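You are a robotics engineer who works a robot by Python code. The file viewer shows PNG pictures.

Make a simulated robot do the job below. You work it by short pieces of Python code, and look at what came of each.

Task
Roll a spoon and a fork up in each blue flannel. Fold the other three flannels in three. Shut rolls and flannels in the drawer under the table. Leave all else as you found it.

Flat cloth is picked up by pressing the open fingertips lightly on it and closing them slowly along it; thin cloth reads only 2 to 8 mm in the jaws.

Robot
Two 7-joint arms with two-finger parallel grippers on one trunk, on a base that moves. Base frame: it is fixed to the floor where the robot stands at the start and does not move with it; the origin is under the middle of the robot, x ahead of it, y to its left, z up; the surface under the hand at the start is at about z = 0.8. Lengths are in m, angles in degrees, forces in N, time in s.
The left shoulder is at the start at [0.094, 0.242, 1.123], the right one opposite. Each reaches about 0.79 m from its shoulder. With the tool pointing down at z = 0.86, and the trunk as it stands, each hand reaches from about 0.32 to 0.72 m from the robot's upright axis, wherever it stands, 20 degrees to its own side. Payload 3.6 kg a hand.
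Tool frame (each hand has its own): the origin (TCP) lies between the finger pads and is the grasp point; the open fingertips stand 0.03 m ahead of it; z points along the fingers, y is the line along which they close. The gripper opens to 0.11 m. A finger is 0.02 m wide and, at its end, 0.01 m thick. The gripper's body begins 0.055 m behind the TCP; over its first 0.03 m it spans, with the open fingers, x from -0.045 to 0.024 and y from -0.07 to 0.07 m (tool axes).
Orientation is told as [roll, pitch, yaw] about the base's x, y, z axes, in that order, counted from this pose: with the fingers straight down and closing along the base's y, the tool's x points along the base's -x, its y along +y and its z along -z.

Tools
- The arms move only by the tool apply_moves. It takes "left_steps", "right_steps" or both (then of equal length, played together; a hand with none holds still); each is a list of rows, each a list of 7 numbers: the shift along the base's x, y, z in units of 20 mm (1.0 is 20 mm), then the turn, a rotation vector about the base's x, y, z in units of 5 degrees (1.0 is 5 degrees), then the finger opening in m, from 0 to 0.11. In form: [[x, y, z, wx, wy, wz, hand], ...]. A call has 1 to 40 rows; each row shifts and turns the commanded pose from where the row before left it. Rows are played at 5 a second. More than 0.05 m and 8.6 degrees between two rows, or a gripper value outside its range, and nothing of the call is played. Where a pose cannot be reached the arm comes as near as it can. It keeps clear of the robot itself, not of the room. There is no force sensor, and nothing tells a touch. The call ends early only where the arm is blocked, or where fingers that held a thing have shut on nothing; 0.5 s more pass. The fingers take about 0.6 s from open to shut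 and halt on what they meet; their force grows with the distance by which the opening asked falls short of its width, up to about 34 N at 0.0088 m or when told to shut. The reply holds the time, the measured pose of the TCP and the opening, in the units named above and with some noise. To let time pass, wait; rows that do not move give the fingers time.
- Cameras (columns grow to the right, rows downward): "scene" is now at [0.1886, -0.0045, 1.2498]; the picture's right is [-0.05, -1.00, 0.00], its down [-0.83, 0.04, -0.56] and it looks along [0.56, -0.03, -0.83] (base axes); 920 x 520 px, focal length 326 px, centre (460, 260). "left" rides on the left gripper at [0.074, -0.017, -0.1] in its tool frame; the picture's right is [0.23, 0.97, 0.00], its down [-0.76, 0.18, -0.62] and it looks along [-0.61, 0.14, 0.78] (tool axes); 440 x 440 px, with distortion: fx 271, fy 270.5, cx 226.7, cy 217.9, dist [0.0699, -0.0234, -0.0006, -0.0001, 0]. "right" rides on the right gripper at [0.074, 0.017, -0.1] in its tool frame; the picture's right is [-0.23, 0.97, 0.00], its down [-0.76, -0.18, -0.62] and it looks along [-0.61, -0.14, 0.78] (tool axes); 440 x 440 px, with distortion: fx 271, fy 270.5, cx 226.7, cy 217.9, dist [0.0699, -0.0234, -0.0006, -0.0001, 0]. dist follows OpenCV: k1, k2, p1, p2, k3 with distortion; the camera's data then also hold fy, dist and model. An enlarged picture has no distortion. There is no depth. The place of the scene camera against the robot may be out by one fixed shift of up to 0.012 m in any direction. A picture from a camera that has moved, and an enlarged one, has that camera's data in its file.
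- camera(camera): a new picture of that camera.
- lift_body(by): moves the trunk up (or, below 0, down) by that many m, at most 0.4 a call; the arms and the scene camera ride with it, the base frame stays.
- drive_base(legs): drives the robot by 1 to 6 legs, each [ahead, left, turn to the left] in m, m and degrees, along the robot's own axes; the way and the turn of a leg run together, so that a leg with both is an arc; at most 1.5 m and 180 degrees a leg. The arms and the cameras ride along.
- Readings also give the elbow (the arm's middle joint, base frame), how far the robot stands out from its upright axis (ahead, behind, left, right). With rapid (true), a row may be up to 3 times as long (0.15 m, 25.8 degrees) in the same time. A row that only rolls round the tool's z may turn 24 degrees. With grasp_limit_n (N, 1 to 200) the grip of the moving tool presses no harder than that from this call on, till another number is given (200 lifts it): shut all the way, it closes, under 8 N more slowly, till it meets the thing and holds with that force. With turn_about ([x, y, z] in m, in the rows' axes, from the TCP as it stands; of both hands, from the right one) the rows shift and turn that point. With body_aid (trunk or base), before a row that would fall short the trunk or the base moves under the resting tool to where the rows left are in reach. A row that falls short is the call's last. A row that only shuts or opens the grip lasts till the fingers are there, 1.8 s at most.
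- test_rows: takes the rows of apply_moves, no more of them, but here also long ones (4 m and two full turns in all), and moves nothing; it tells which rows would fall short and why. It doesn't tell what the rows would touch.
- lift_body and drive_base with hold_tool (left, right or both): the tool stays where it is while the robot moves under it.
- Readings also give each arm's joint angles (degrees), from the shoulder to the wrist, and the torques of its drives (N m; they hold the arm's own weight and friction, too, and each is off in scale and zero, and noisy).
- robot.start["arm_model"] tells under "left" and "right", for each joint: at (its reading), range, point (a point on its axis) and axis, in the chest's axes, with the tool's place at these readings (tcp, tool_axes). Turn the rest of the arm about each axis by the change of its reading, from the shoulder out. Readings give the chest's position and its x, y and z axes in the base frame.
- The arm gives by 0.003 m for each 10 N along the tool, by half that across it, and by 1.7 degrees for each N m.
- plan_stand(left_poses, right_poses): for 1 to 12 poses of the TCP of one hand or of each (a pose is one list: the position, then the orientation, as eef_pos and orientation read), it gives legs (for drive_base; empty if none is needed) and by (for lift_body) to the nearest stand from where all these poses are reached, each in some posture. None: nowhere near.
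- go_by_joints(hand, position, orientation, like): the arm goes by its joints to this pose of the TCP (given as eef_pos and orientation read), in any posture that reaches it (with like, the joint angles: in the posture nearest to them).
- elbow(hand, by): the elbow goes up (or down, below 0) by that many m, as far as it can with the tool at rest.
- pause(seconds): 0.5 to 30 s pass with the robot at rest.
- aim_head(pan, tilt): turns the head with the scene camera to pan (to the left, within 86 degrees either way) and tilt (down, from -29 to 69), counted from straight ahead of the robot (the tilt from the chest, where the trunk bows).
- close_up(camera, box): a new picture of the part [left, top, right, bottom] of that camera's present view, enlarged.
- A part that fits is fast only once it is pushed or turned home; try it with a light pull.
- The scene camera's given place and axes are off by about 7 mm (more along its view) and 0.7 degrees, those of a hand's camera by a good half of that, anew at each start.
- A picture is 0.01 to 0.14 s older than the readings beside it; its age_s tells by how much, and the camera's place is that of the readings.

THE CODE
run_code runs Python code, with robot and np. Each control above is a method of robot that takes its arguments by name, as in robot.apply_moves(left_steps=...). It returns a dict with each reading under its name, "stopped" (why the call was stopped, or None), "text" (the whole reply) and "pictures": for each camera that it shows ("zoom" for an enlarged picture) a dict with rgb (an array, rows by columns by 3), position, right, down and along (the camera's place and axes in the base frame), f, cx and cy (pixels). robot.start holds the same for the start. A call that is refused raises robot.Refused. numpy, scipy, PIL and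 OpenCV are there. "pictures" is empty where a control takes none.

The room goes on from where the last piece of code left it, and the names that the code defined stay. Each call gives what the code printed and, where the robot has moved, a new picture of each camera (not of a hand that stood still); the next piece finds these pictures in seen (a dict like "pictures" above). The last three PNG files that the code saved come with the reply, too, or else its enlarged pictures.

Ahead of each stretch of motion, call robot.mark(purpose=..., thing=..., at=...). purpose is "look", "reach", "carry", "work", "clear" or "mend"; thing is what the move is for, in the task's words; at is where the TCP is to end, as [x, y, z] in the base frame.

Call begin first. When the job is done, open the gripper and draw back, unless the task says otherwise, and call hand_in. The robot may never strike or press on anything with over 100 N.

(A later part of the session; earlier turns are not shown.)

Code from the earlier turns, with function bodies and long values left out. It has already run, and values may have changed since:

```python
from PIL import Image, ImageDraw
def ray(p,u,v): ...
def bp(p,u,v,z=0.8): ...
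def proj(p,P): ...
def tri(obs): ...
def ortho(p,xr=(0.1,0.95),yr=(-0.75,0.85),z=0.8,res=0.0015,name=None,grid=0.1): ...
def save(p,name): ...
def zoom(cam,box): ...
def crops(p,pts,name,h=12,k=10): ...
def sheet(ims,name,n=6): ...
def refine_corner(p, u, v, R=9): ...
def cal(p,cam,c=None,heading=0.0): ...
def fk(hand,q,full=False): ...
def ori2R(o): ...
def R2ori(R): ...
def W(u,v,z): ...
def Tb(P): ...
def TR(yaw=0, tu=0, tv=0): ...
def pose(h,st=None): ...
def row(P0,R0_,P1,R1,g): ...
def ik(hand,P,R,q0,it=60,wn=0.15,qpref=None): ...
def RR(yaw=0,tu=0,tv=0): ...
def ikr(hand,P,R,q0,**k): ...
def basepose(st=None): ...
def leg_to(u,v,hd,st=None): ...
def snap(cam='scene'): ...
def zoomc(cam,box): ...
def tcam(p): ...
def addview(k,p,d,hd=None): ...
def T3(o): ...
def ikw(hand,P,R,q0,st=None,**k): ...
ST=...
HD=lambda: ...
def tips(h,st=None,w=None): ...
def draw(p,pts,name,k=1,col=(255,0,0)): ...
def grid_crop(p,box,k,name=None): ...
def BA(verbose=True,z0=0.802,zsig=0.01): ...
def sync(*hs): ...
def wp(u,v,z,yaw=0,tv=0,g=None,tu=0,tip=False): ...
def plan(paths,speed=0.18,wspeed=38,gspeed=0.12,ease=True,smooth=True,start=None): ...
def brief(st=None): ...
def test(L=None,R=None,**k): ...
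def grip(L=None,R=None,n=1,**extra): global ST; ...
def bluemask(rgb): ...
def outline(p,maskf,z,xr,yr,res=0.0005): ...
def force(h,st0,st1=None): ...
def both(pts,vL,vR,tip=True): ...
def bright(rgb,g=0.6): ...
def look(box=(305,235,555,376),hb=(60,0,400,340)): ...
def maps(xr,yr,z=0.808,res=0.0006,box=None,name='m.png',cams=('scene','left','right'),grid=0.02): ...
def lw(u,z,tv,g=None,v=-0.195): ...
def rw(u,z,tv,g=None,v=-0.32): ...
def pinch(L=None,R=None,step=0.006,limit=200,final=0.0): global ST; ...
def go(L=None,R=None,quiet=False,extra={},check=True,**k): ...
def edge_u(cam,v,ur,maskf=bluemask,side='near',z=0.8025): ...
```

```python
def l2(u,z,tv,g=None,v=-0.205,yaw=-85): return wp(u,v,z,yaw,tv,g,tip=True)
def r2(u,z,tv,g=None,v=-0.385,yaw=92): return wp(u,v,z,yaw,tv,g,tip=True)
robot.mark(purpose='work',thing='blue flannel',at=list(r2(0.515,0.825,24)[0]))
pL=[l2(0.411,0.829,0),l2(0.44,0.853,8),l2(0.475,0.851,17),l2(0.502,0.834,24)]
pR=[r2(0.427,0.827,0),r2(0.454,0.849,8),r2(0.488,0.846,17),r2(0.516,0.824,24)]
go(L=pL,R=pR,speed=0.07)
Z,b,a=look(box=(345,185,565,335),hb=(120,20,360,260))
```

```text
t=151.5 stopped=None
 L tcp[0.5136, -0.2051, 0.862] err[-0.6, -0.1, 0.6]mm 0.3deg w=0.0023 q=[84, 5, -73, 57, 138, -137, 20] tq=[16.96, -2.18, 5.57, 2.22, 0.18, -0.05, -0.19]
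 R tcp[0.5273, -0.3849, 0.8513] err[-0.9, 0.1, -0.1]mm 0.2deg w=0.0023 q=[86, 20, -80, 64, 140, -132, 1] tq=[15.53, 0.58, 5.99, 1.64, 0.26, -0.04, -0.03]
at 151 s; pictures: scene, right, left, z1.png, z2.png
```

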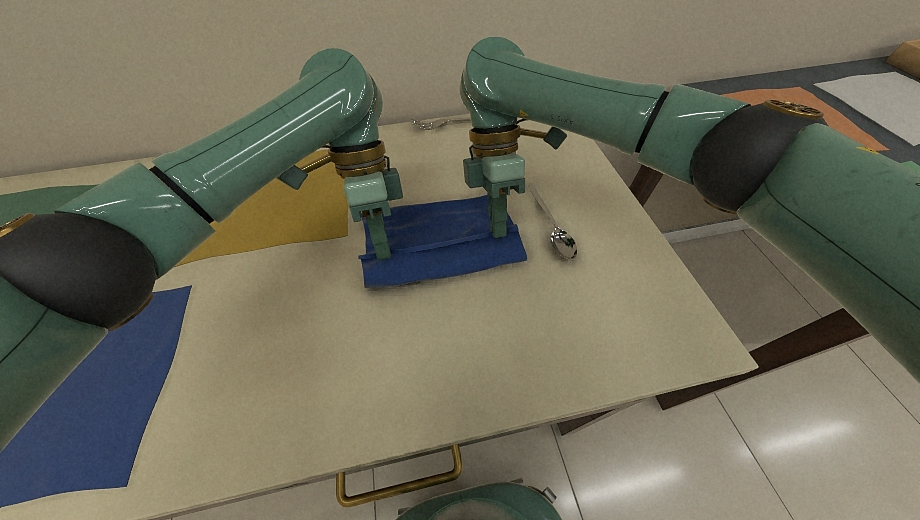

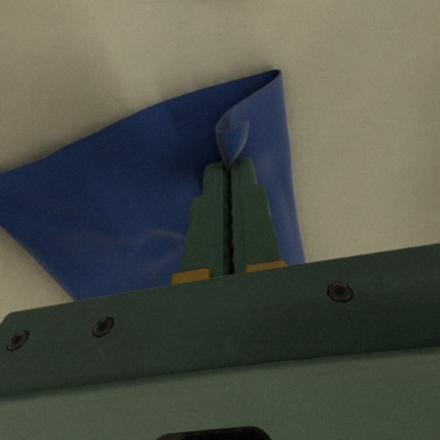

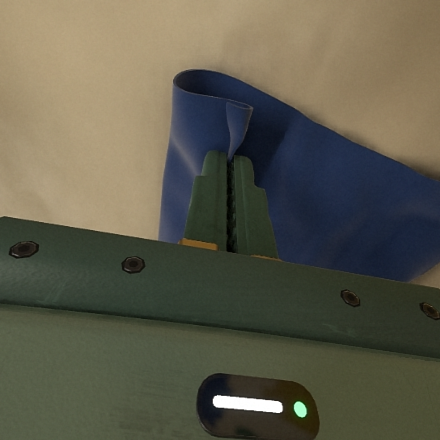

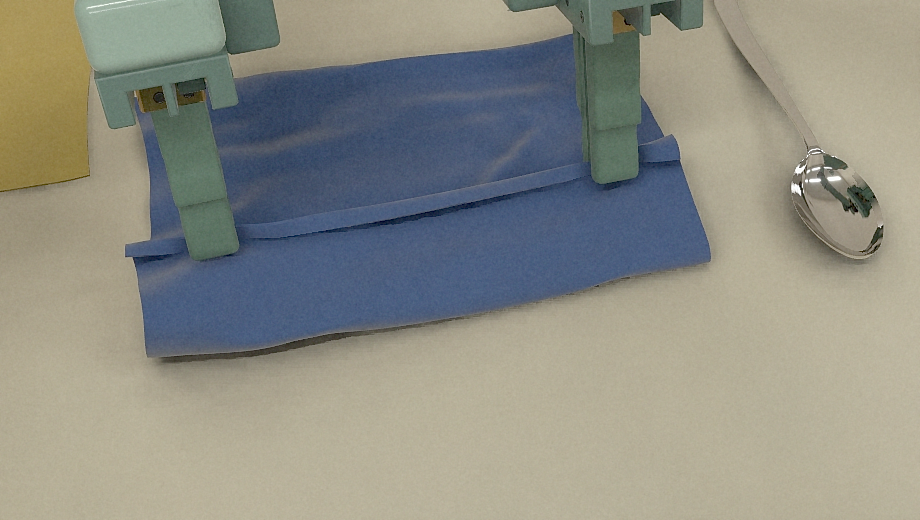

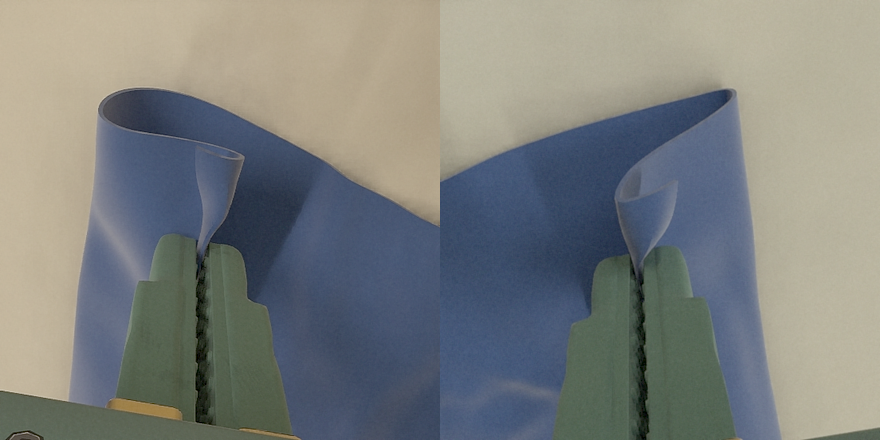

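```python
print([Tb(bp(Z,*uv,0.812)) for uv in[(148,356),(240,352),(400,325),(560,292),(709,261)]])
print('L end',Tb(bp(b,99,108,0.813)),'R end',Tb(bp(a,295,90,0.808)))
print('far edge',[Tb(bp(Z,*uv,0.803)) for uv in[(260,73),(420,58),(565,37)]])
```

```text
[array([ 0.468, -0.167,  0.812]), array([ 0.461, -0.207,  0.812]), array([ 0.46 , -0.277,  0.812]), array([ 0.461, -0.349,  0.812]), array([ 0.463, -0.419,  0.812])]
L end [ 0.447 -0.183  0.813] R end [ 0.47  -0.423  0.808]
far edge [array([ 0.634, -0.231,  0.803]), array([ 0.626, -0.315,  0.803]), array([ 0.624, -0.394,  0.803])]
at 151 s; pictures: none, as the robot has not moved
```

```python
robot.mark(purpose='reach',thing='blue flannel',at=list(r2(0.613,0.803,2)[0]))
pL=[l2(0.507,0.829,22),l2(0.513,0.829,15,0.018),l2(0.535,0.826,10,0.02),l2(0.575,0.85,4,0.026,v=-0.2,yaw=-88),l2(0.618,0.84,2,v=-0.195,yaw=-90)]
pR=[r2(0.519,0.816,22),r2(0.525,0.817,15,0.018),r2(0.547,0.814,10,0.02),r2(0.58,0.845,4,0.026,v=-0.387),r2(0.612,0.84,2,v=-0.39,yaw=90)]
test(L=pL+[l2(0.622,0.80,3,v=-0.195,yaw=-90)],R=pR+[r2(0.614,0.80,3,v=-0.39)])
go(L=pL,R=pR,speed=[0.04,0.04,0.06,0.12,0.12],gspeed=0.07)
Z,b,a=look(box=(345,175,565,305),hb=(80,20,400,340))
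```

```text
7 rows: every row is in reach
t=153.8 stopped=None
 L tcp[0.6191, -0.1956, 0.87] err[0.0, -0.6, 0.0]mm 0.3deg w=0.0267 q=[86, -2, -64, 42, 101, -119, -11] tq=[18.23, -1.43, 3.84, 3.41, -0.07, -0.02, -0.11]
 R tcp[0.6128, -0.3897, 0.87] err[-0.3, 0.3, 0.0]mm 0.3deg w=0.0269 q=[85, 17, -69, 60, 110, -119, -11] tq=[15.94, 0.02, 5.23, 2.66, -0.11, 0.07, 0.05]
at 154 s; pictures: scene, right, left, z1.png, z2.png
```

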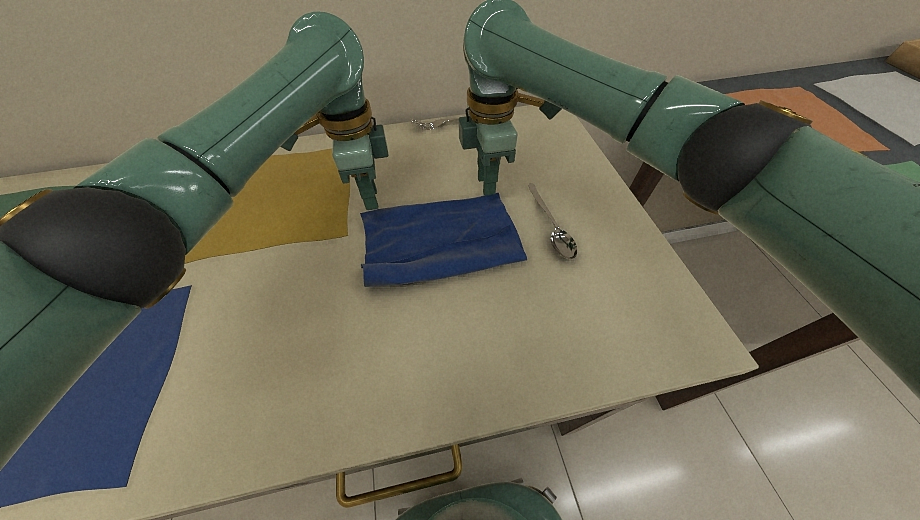

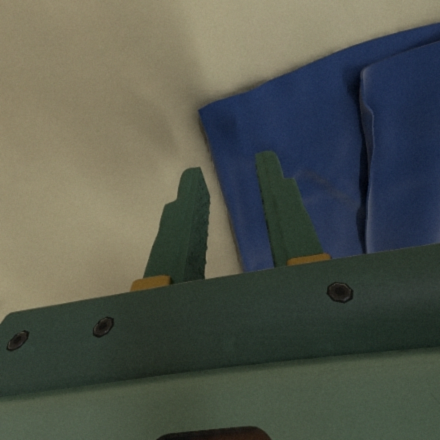

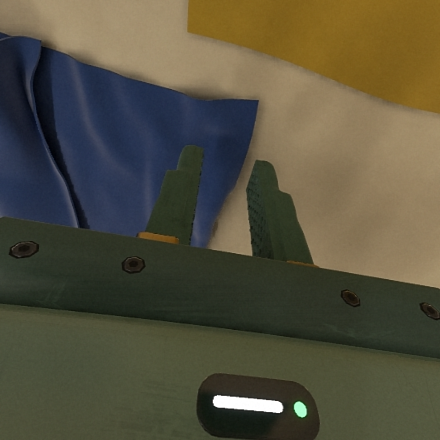

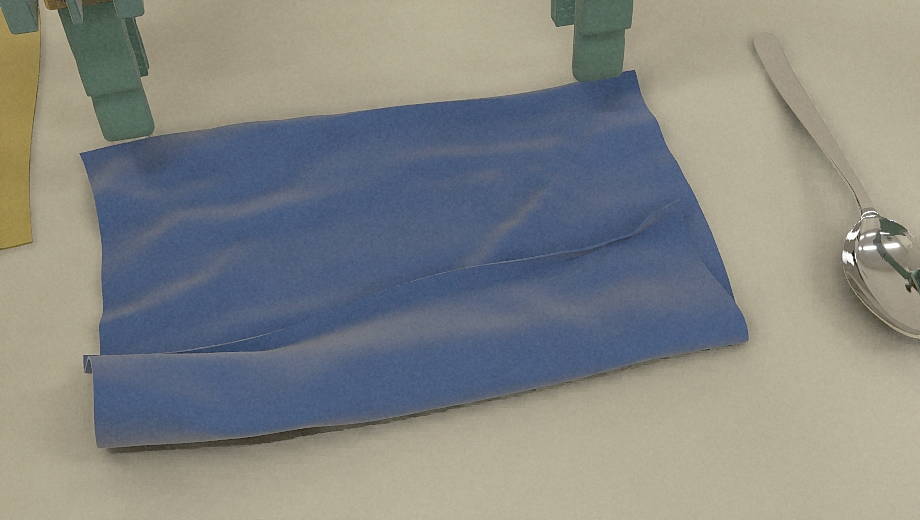

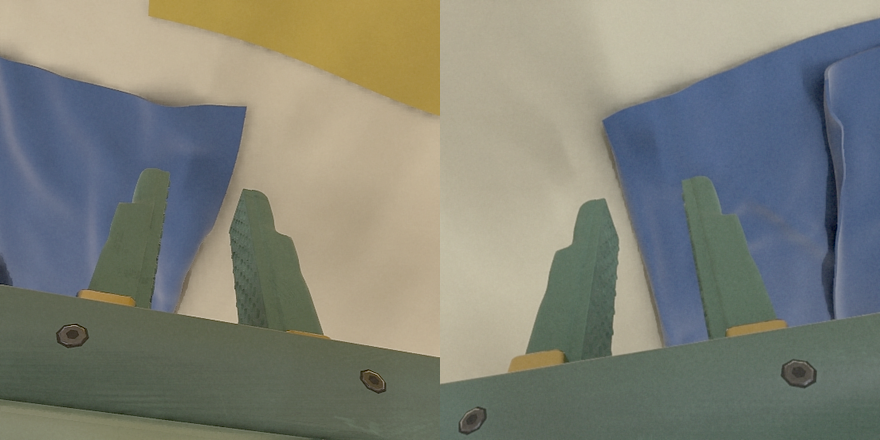

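```python
eL=edge_u('left',-0.195,(0.58,0.66),side='far');eR=edge_u('right',-0.39,(0.58,0.66),side='far');print(eL,eR)
uL=eL[1]+0.002-0.013;uR=eR[1]+0.002-0.013
go(L=[l2(uL,0.815,3,0.026,v=-0.195,yaw=-88),l2(uL,0.7995,3,v=-0.195,yaw=-88)],R=[r2(uR,0.815,3,0.026,v=-0.39,yaw=90),r2(uR,0.7995,3,v=-0.39,yaw=90)],speed=[0.08,0.04])
Z,b,a=look(box=(345,175,565,305),hb=(150,90,310,250))
```

```text
[np.float64(0.6288), np.float64(0.6294), np.float64(0.6291)] [np.float64(0.6213), np.float64(0.6213), np.float64(0.6213)]
t=155.4 stopped=None
 L tcp[0.6199, -0.1957, 0.8321] err[-0.1, -0.7, 2.6]mm 0.1deg w=0.0235 q=[84, -4, -64, 35, 96, -112, -16] tq=[15.14, -1.66, 2.64, 2.52, 0.02, -0.03, -0.11]
 R tcp[0.6117, -0.3889, 0.8319] err[-0.2, 1.1, 2.4]mm 0.6deg w=0.0262 q=[82, 16, -69, 57, 105, -114, -15] tq=[13.24, 0.43, 3.79, 2.44, 0.16, -0.05, -0.01]
at 155 s; pictures: scene, right, left, z1.png, z2.png
```

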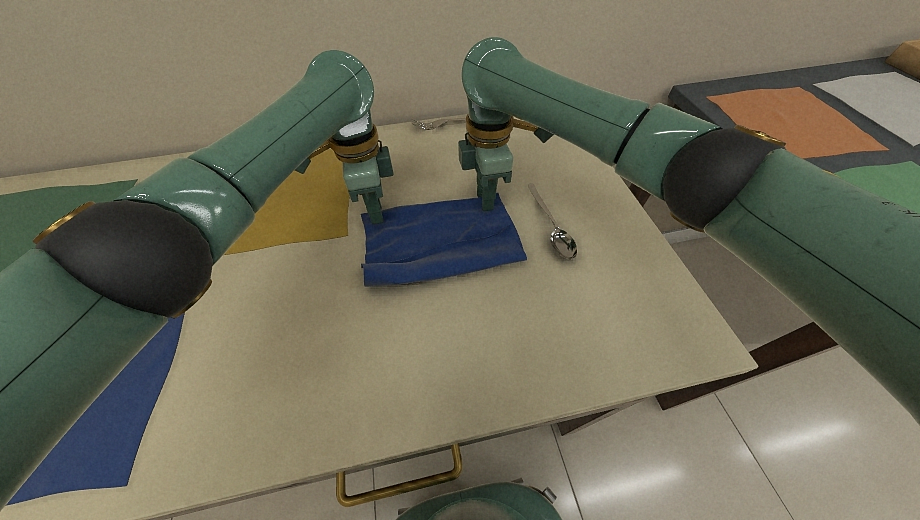

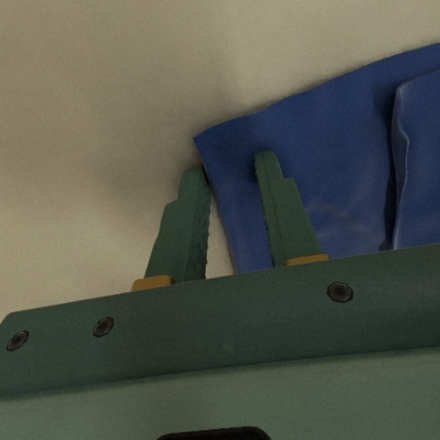

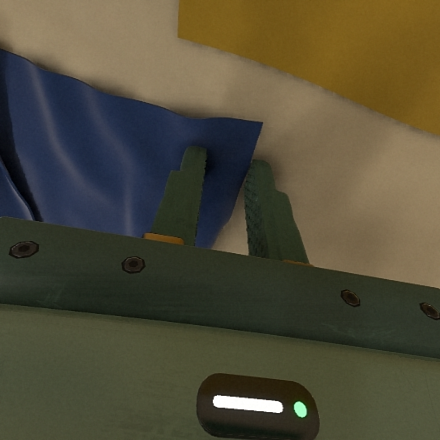

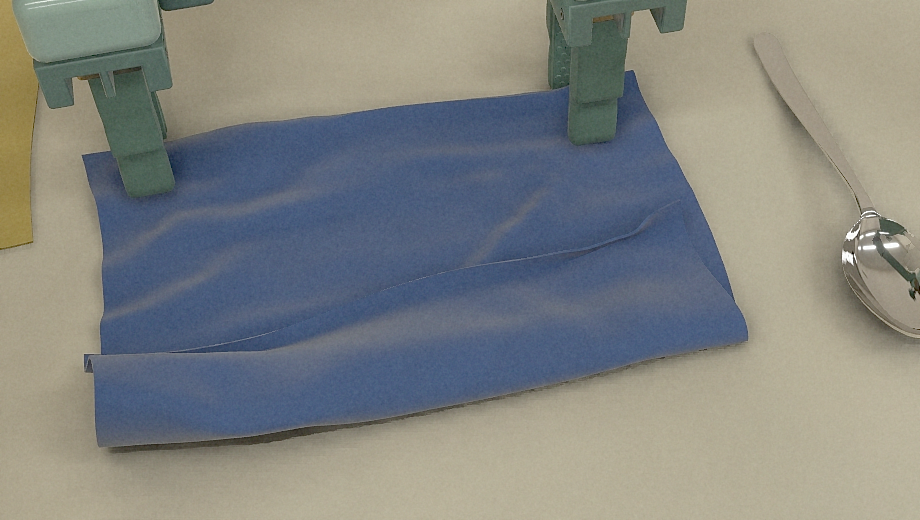

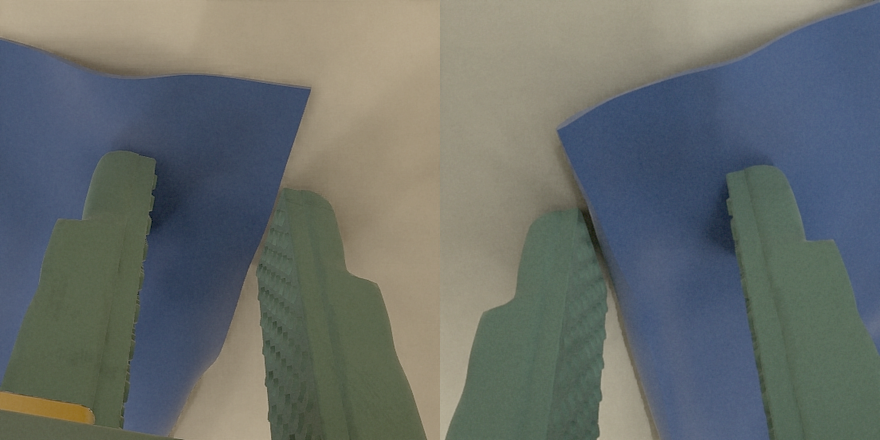

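```python
robot.mark(purpose='work',thing='blue flannel',at=list(r2(0.412,0.816,-32)[0]))
pinch(L=(-0.010,0,0),R=(-0.011,0,0))
assert ST['left_grip_width']>0.001 and ST['right_grip_width']>0.001
k=dict(v=-0.197,yaw=-90);m=dict(v=-0.391,yaw=90)
pL=[l2(0.596,0.845,-3,**k),l2(0.556,0.886,-10,**k),l2(0.50,0.895,-17,**k),l2(0.445,0.868,-25,**k),l2(0.414,0.832,-31,**k)]
pR=[r2(0.588,0.841,-3,**m),r2(0.552,0.879,-10,**m),r2(0.50,0.887,-17,**m),r2(0.446,0.862,-25,**m),r2(0.416,0.827,-31,**m)]
go(L=pL,R=pR,speed=0.08)
Z,b,a=look(box=(335,215,565,345),hb=(100,0,360,260))
```

```text
t=156.5 stopped=None
 L tcp[0.6096, -0.1957, 0.8317] err[-0.3, -0.7, 2.2]mm 0.1deg w=0.0069 q=[82, -2, -64, 42, 98, -115, -11] tq=[14.39, -1.6, 2.92, 2.25, 0.1, -0.3, -0.15]
 R tcp[0.601, -0.3893, 0.8328] err[0.1, 0.7, 3.3]mm 0.7deg w=0.0028 q=[81, 18, -69, 62, 106, -115, -12] tq=[12.13, 0.58, 3.28, 1.61, 0.09, -0.32, 0.01]
t=160.8 stopped=None
 L tcp[0.3983, -0.1971, 0.8576] err[-0.3, -0.1, -0.1]mm 0.1deg w=0.0021 q=[76, 21, -89, 129, 84, -133, 59] tq=[11.32, -2.04, 5.96, 2.85, -0.59, -0.56, -0.13]
 R tcp[0.4003, -0.3897, 0.8526] err[-0.3, 1.3, -0.1]mm 0.1deg w=0.0025 q=[71, 44, -85, 140, 72, -119, 40] tq=[9.27, 0.73, 5.36, 2.62, -0.48, -0.23, -0.04]
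at 161 s; pictures: scene, right, left, z1.png, z2.png
```

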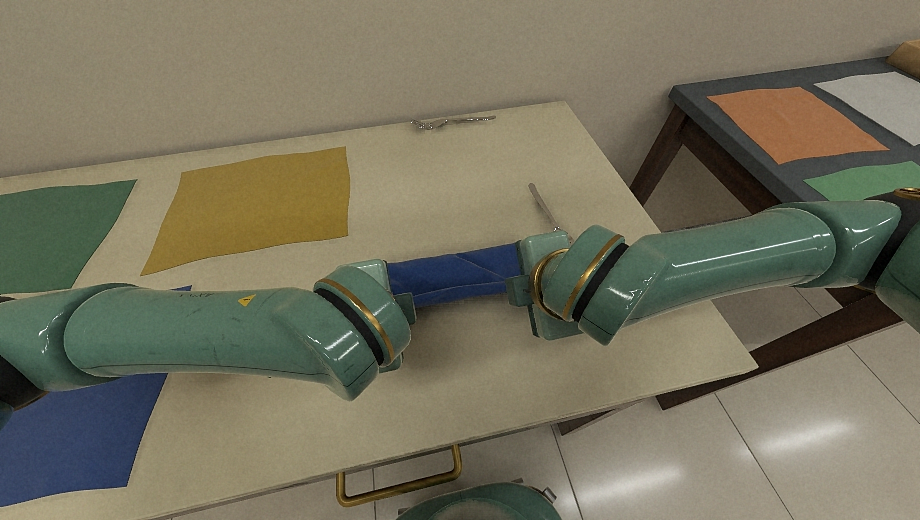

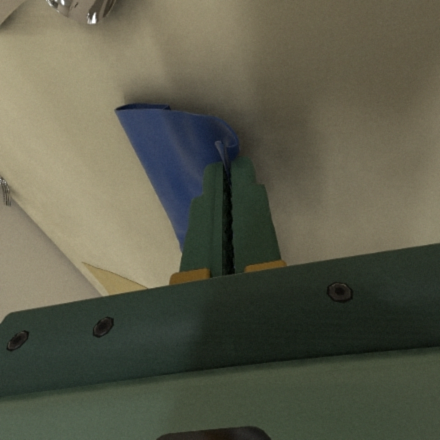

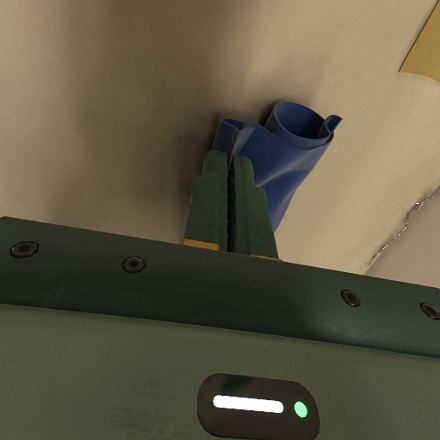

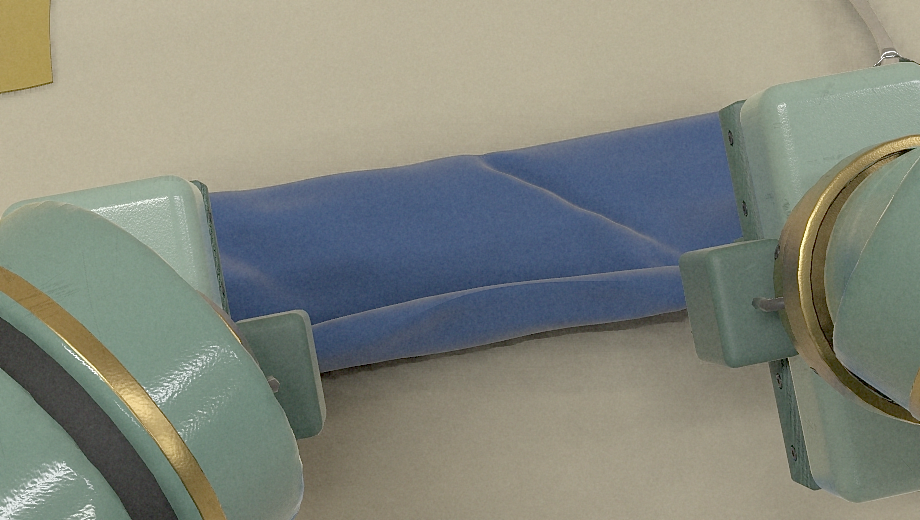

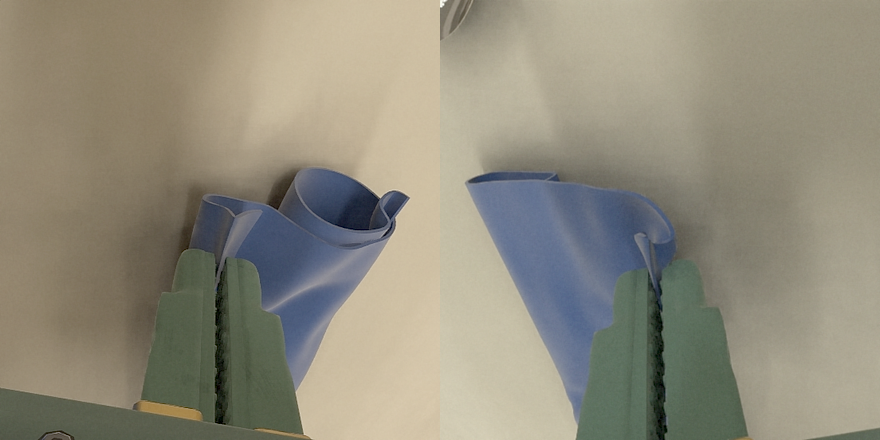

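```python
go(L=[l2(0.397,0.818,-25,**k)],R=[r2(0.401,0.815,-22,**m)],speed=0.04)
Z,b,a=look(box=(335,215,565,345),hb=(100,40,360,300))
print([Tb(bp(Z,*uv,0.815)) for uv in[(250,190),(470,156),(700,117)]])
```

```text
t=162.1 stopped=None
 L tcp[0.3839, -0.1972, 0.8447] err[-0.5, -0.2, -0.5]mm 0.0deg w=0.0021 q=[75, 21, -89, 128, 88, -131, 58] tq=[11.71, -1.66, 5.7, 2.84, -0.32, -0.5, -0.12]
 R tcp[0.3892, -0.3901, 0.8431] err[-0.5, 0.9, 0.3]mm 0.1deg w=0.0025 q=[72, 44, -83, 137, 82, -117, 38] tq=[9.68, 1.18, 4.86, 2.54, -0.29, -0.25, 0.04]
[array([ 0.501, -0.22 ,  0.815]), array([ 0.498, -0.307,  0.815]), array([ 0.497, -0.402,  0.815])]
at 162 s; pictures: scene, right, left, z1.png, z2.png
```

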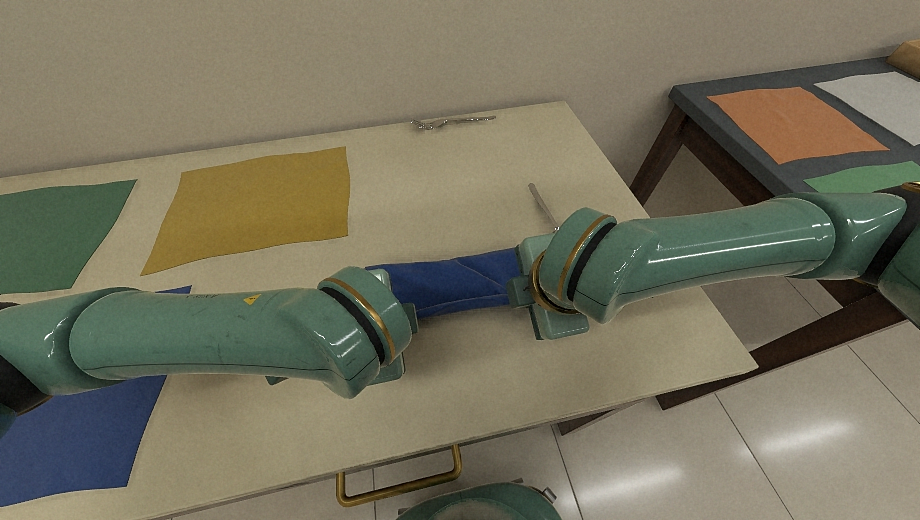

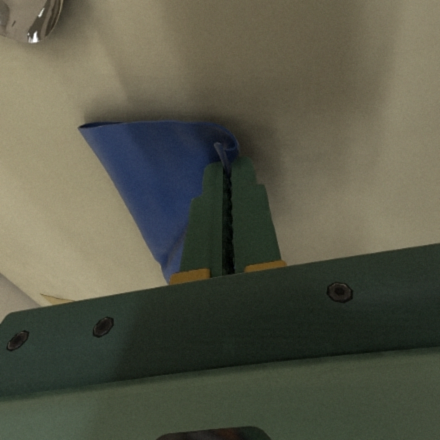

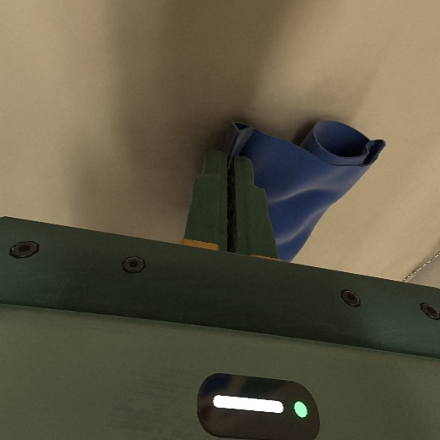

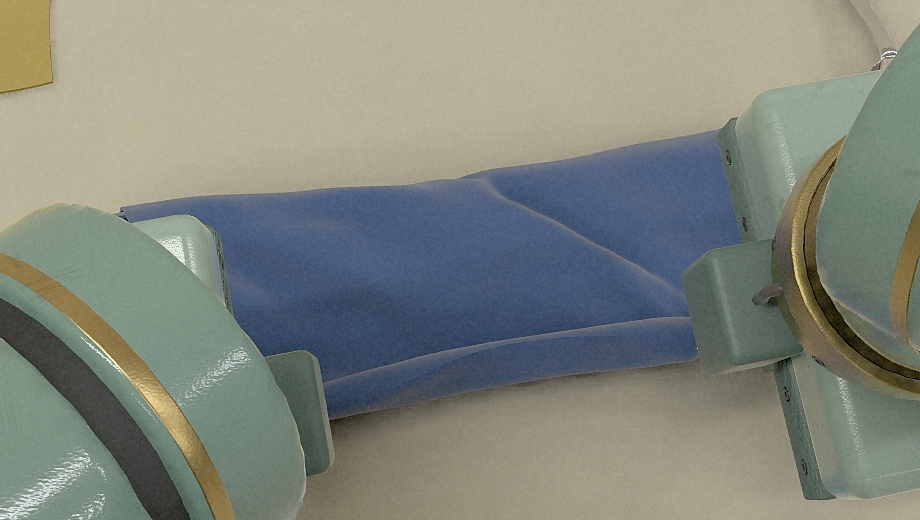

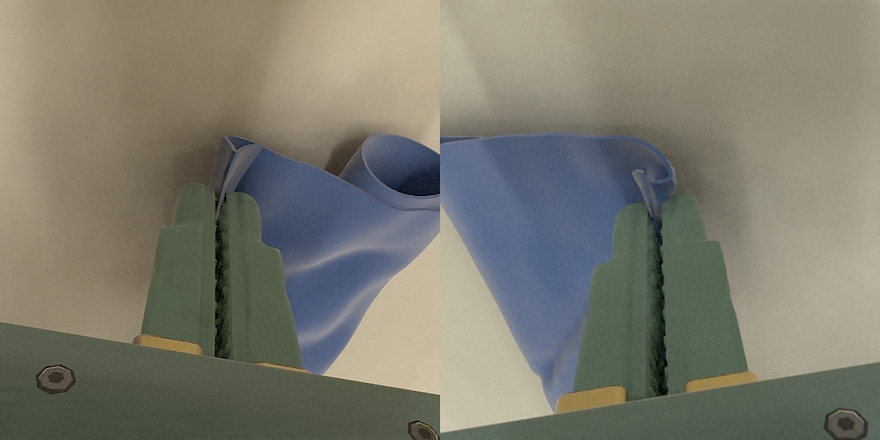

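```python
robot.mark(purpose='reach',thing='roll',at=list(r2(0.47,0.803,0,v=-0.413)[0]))
pL=[l2(0.392,0.812,-16,0.018,**k),l2(0.372,0.809,-10,0.02,**k),l2(0.39,0.85,-5,0.04,v=-0.19,yaw=-90),l2(0.465,0.865,0,0.06,v=-0.17,yaw=-90)]
pR=[r2(0.396,0.811,-15,0.018,**m),r2(0.376,0.809,-10,0.02,**m),r2(0.394,0.85,-5,0.04,v=-0.398,yaw=90),r2(0.47,0.865,0,0.06,v=-0.415,yaw=90)]
go(L=pL,R=pR,speed=[0.04,0.06,0.12,0.12],gspeed=0.07)
Z,b,a=look(box=(335,215,565,345),hb=(80,40,400,360))
maps((0.35,0.53),(-0.46,-0.13),res=0.0004,z=0.808,cams=('scene',))
```

```text
t=164.9 stopped=None
 L tcp[0.4647, -0.1699, 0.8949] err[-0.3, 0.1, -0.1]mm 0.2deg w=0.06 q=[83, 23, -73, 103, 120, -127, 31] tq=[14.62, -1.32, 6.88, 2.12, -0.04, -0.09, -0.12]
 R tcp[0.4697, -0.4144, 0.8953] err[-0.3, 0.6, 0.3]mm 0.2deg w=0.0605 q=[85, 41, -76, 109, 120, -120, 16] tq=[12.15, 0.85, 6.54, 1.71, -0.1, 0.05, 0.08]
at 165 s; pictures: scene, right, left, z1.png, z2.png, m.png
```

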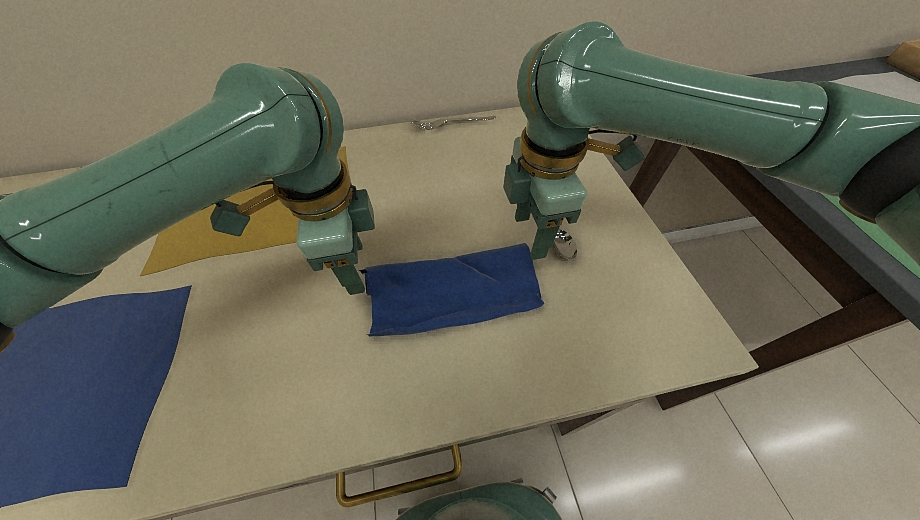

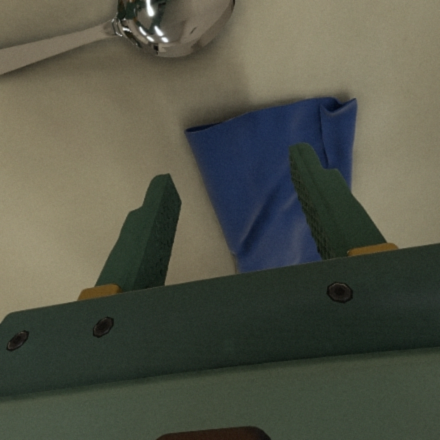

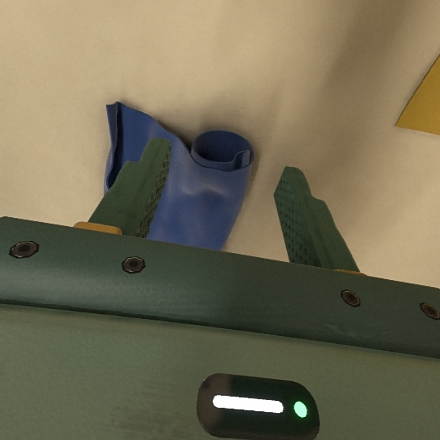

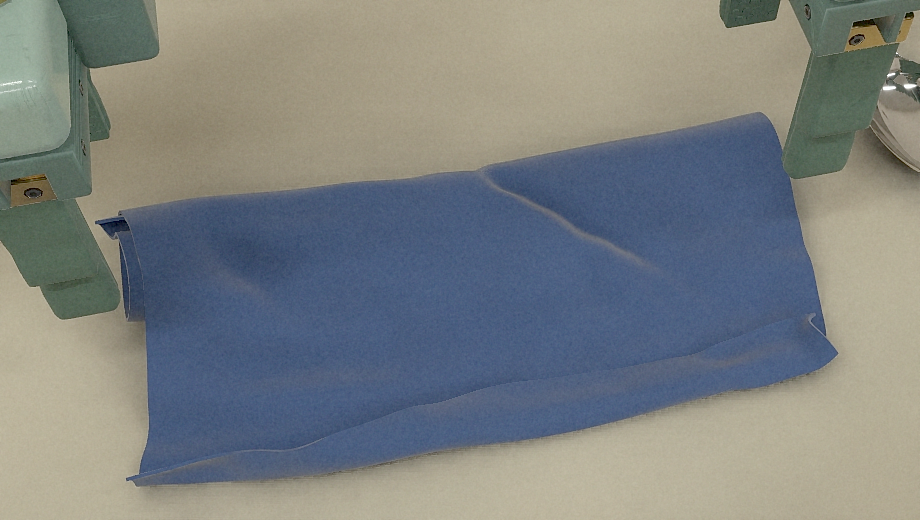

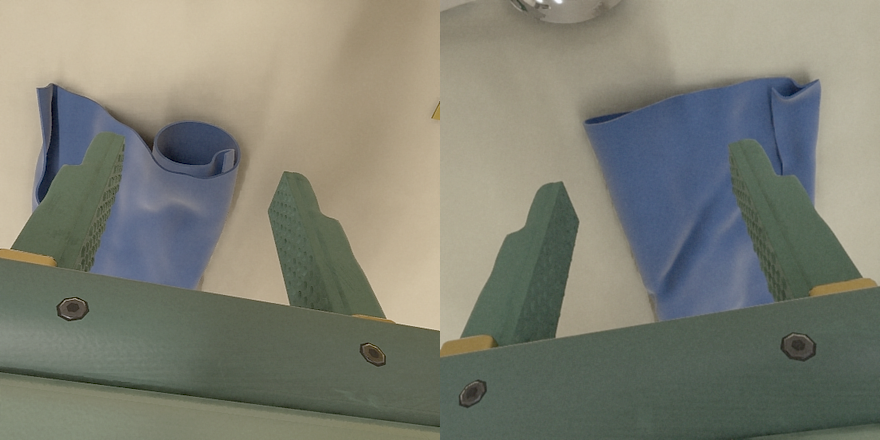

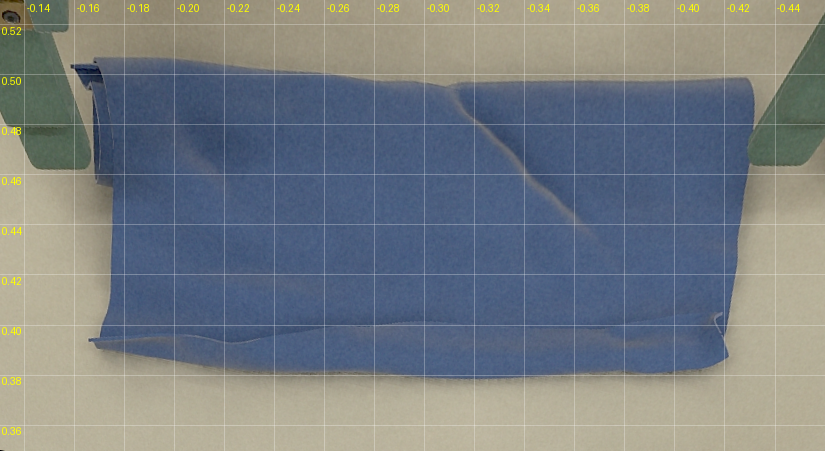

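```python
print('L near',Tb(bp(b,153,148,0.814)),'L far',Tb(bp(b,240,150,0.816)),'L bottom',Tb(bp(b,195,121,0.803)),'L top outer',T3([(b,190,179),(Z,137,262)]))
print('R far',Tb(bp(a,145,122,0.808)))
zl=zoomc('left',[170,110,270,210]);zr=zoomc('right',[170,85,290,205]);Image.fromarray(bright(np.hstack([zl['rgb'],zr['rgb']]),0.45)).save('z2.png')
```

```text
L near [ 0.442 -0.189  0.814] L far [ 0.485 -0.179  0.816] L bottom [ 0.461 -0.174  0.803] L top outer (array([ 0.459, -0.183,  0.846]), [array([-3.4, -4.6]), array([ 3. , -6.6])])
R far [ 0.497 -0.424  0.808]
at 165 s; pictures: z2.png
```

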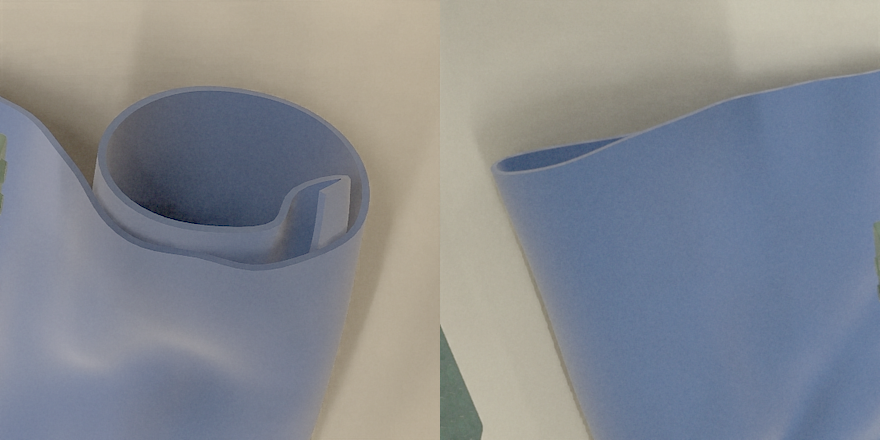

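```python
k=dict(v=-0.177,yaw=-90);m=dict(v=-0.415,yaw=90)
go(L=[l2(0.464,0.835,0,0.057,**k),l2(0.464,0.8045,0,**k)],R=[r2(0.478,0.835,0,0.05,**m),r2(0.478,0.802,0,**m)],speed=[0.08,0.06],quiet=True)
Z,b,a=look(box=(335,215,565,345),hb=(120,80,340,300))
```

```text
at 166 s; pictures: scene, right, left, z1.png, z2.png
```

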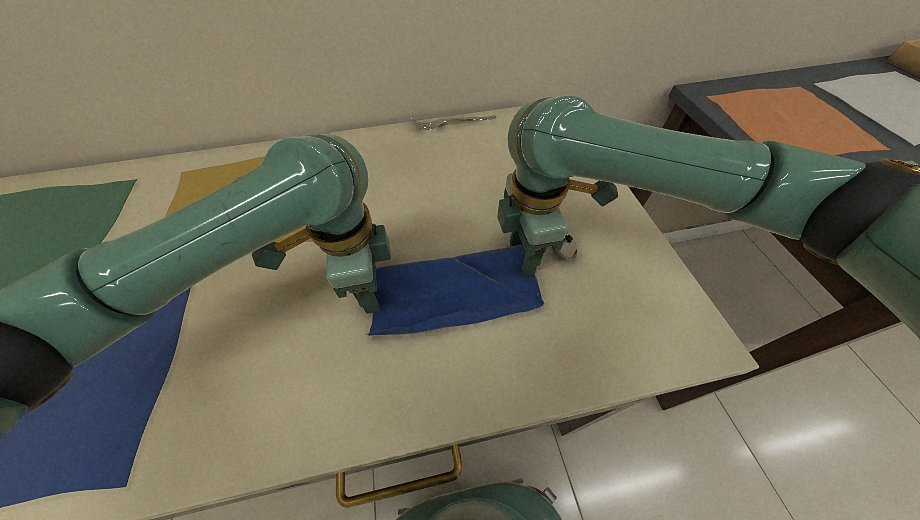

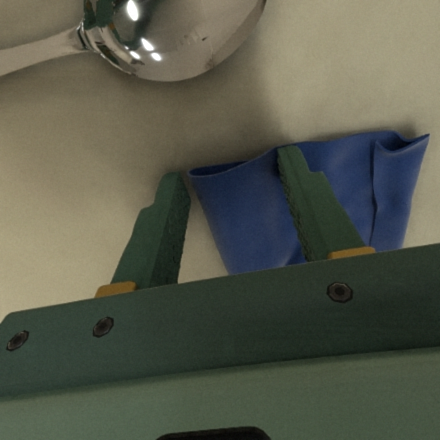

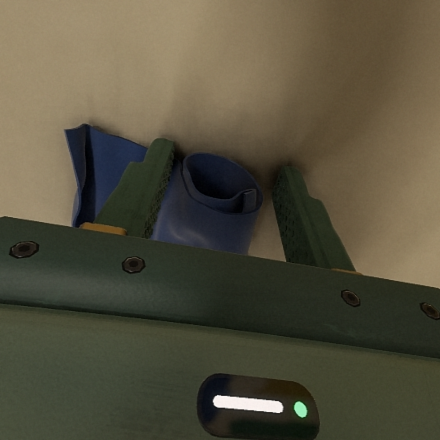

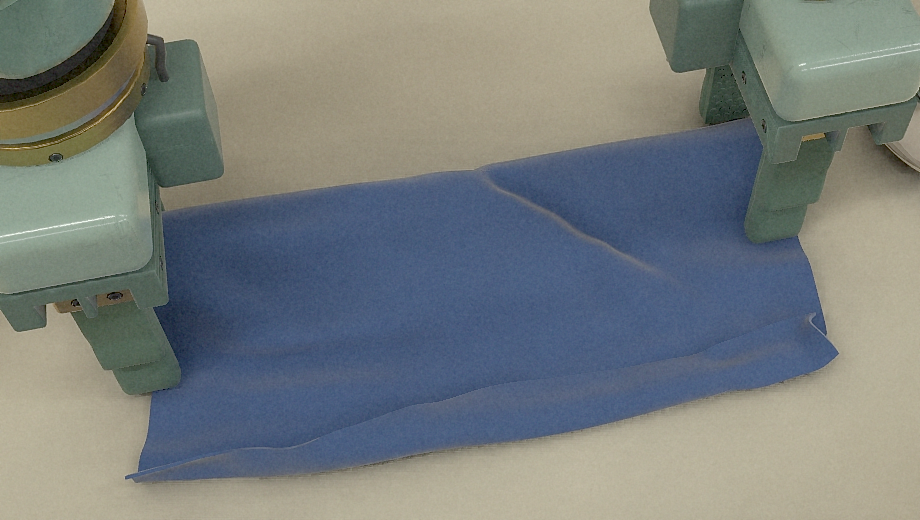

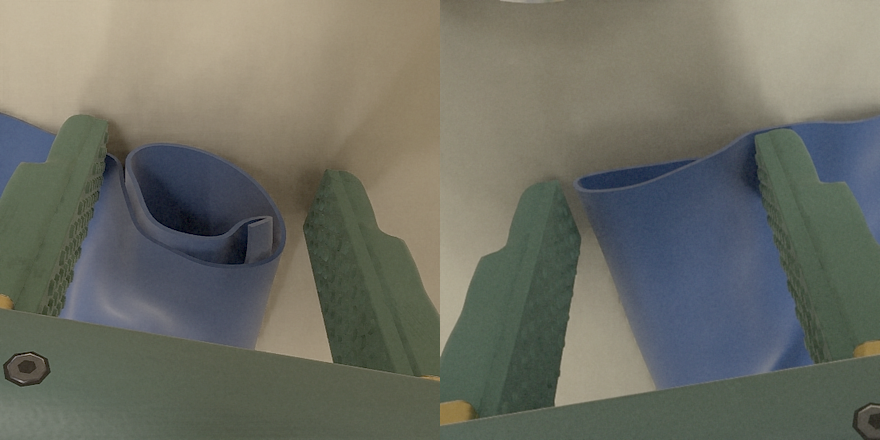

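```python
robot.mark(purpose='work',thing='roll',at=list(r2(0.48,0.89,0,**m)[0]))
pinch(L=(0,-0.003,0),R=(0,0.003,0),limit=8,step=0.008)
k=dict(v=-0.18,yaw=-90);m=dict(v=-0.412,yaw=90)
Z,b,a=look(box=(335,215,565,345),hb=(120,80,340,300))
```

```text
t=180.2 stopped=None
 L tcp[0.4634, -0.1802, 0.8346] err[-0.6, -0.2, 0.1]mm 0.4deg w=0.0053 q=[74, 21, -73, 100, 108, -124, 26] tq=[14.03, -1.05, 6.29, 2.67, 0.02, -0.14, -0.15]
 R tcp[0.4777, -0.4117, 0.8325] err[-0.3, 0.3, 0.5]mm 0.1deg w=0.0071 q=[75, 38, -74, 104, 108, -115, 10] tq=[12.41, 1.07, 6.59, 2.07, -0.11, -0.06, 0.04]
at 180 s; pictures: scene, right, left, z1.png, z2.png
```

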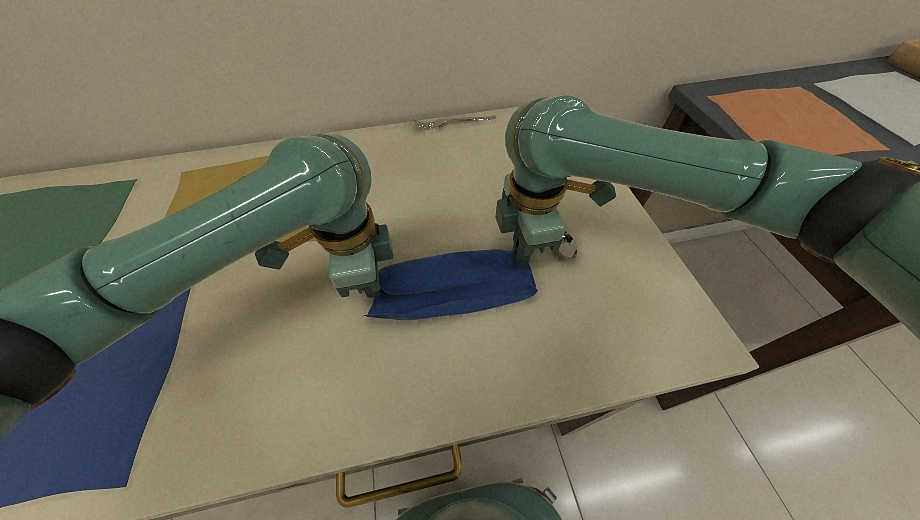

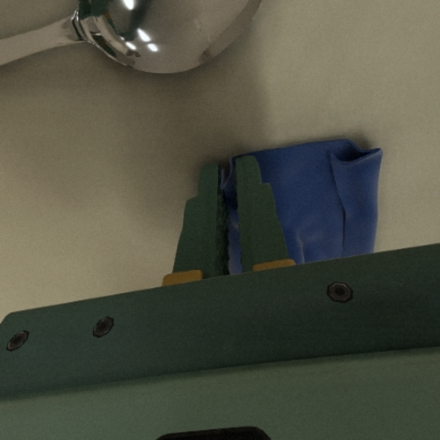

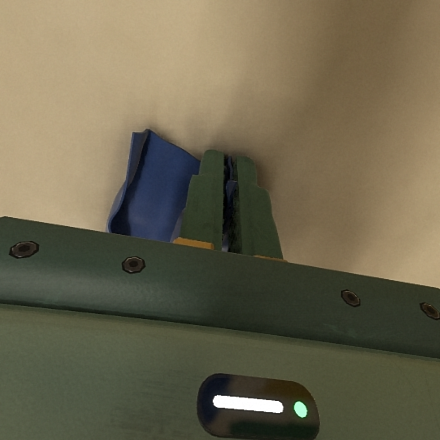

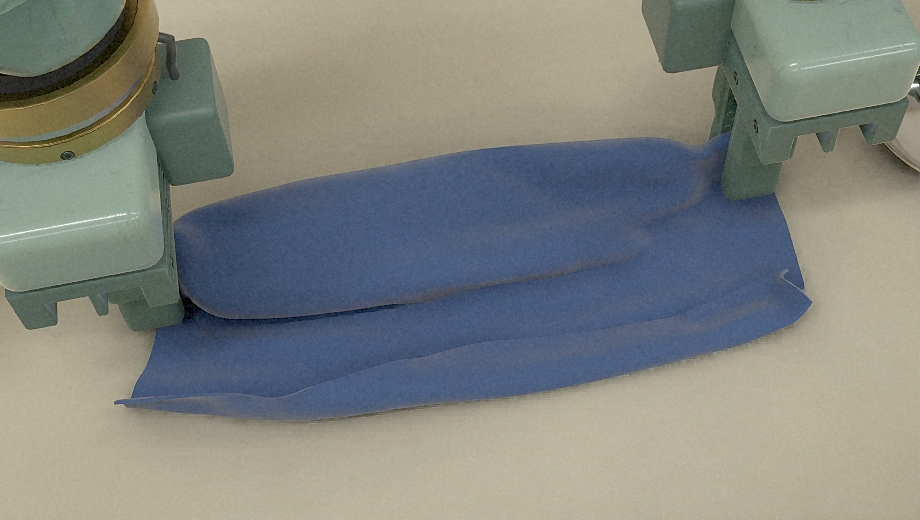

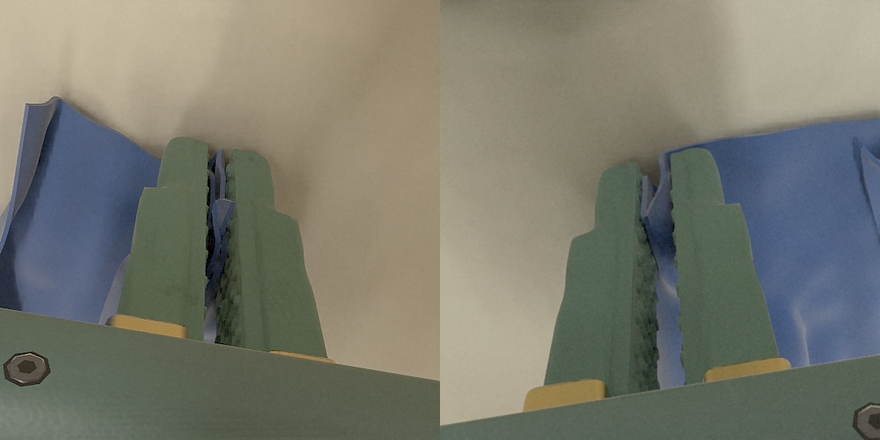

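```python
go(L=[l2(0.463,0.83,0,**k),l2(0.468,0.89,0,**k)],R=[r2(0.476,0.828,0,**m),r2(0.472,0.89,0,**m)],speed=[0.05,0.08])
Z,b,a=look(box=(335,185,575,321),hb=(100,40,360,300))
```

```text
t=182.2 stopped=None
 L tcp[0.4678, -0.1803, 0.9203] err[-0.2, -0.3, 0.3]mm 0.2deg w=0.0053 q=[87, 21, -74, 102, 125, -129, 34] tq=[14.66, -0.65, 7.1, 1.46, -0.01, -0.09, -0.19]
 R tcp[0.4713, -0.4114, 0.92] err[-0.7, 0.6, 0.0]mm 0.2deg w=0.0069 q=[89, 40, -76, 109, 124, -122, 19] tq=[13.01, 0.26, 6.43, 0.74, 0.0, -0.11, 0.03]
at 183 s; pictures: scene, right, left, z1.png, z2.png
```

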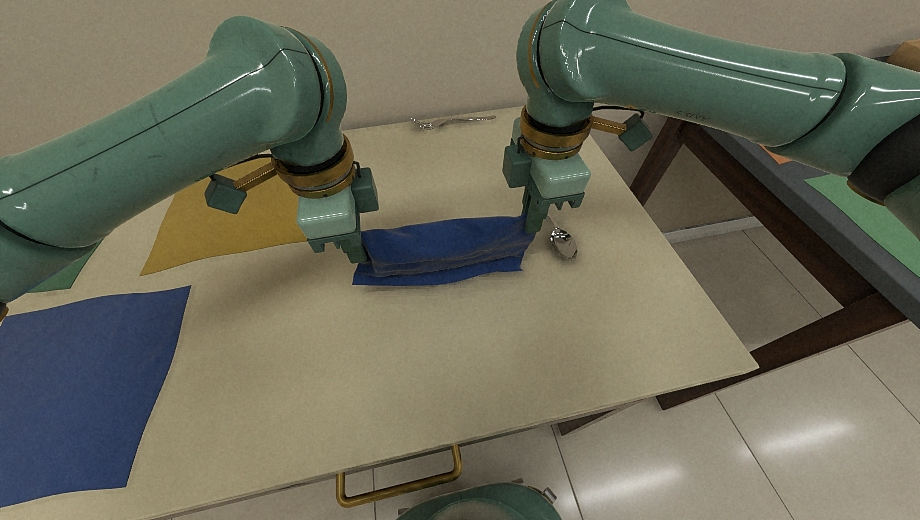

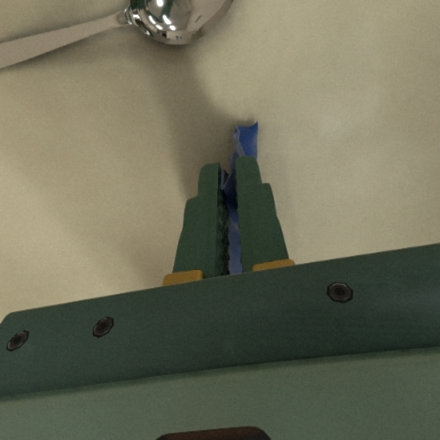

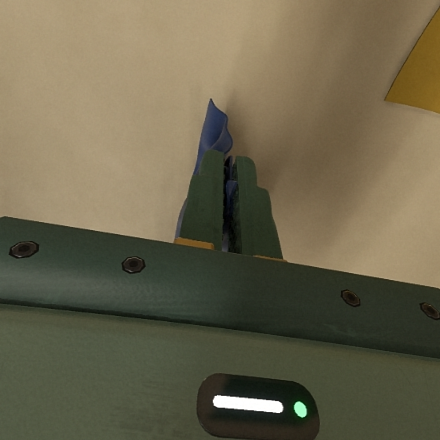

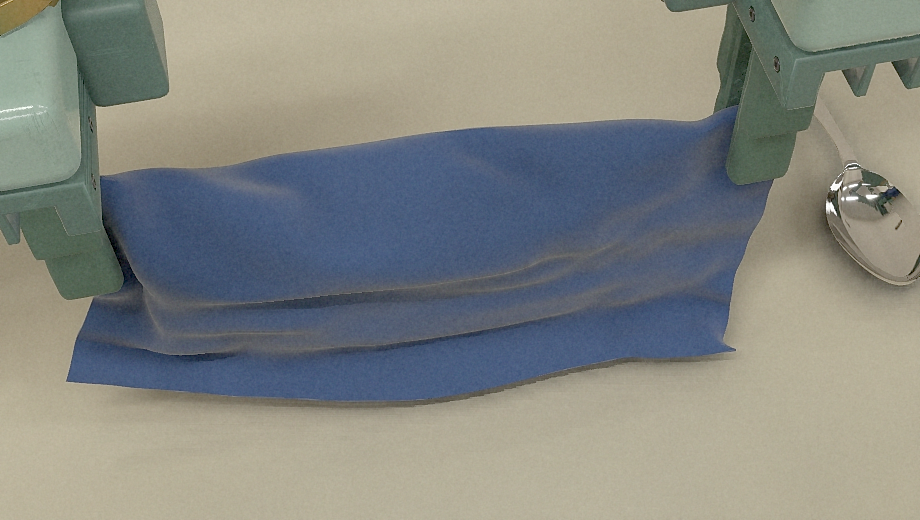

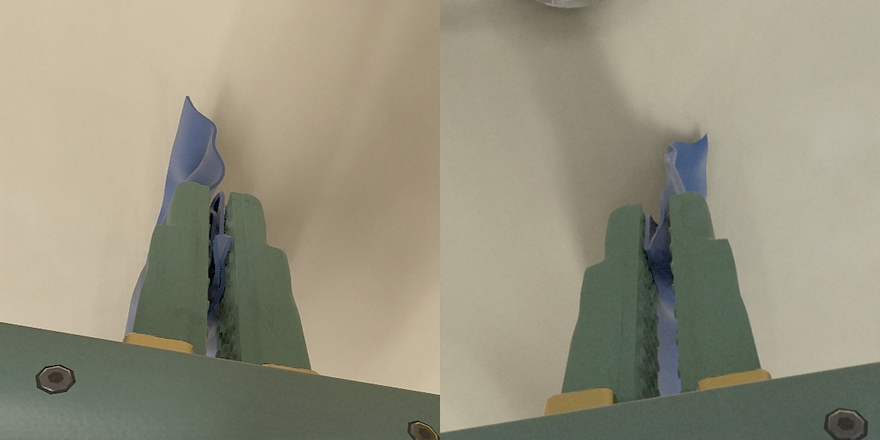

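```python
print(T3([(b,187,96),(Z,67,381)]),T3([(a,267,133),(Z,736,350)]),Tb(bp(Z,400,401,0.805)))
```

```text
(array([ 0.452, -0.159,  0.851]), [array([0.3, 0.5]), array([-0.2,  0.5])]) (array([ 0.445, -0.41 ,  0.802]), [array([  8.3, -11.4]), array([-11.8,  -9. ])]) [ 0.444 -0.276  0.805]
at 183 s; pictures: none, as the robot has not moved
```

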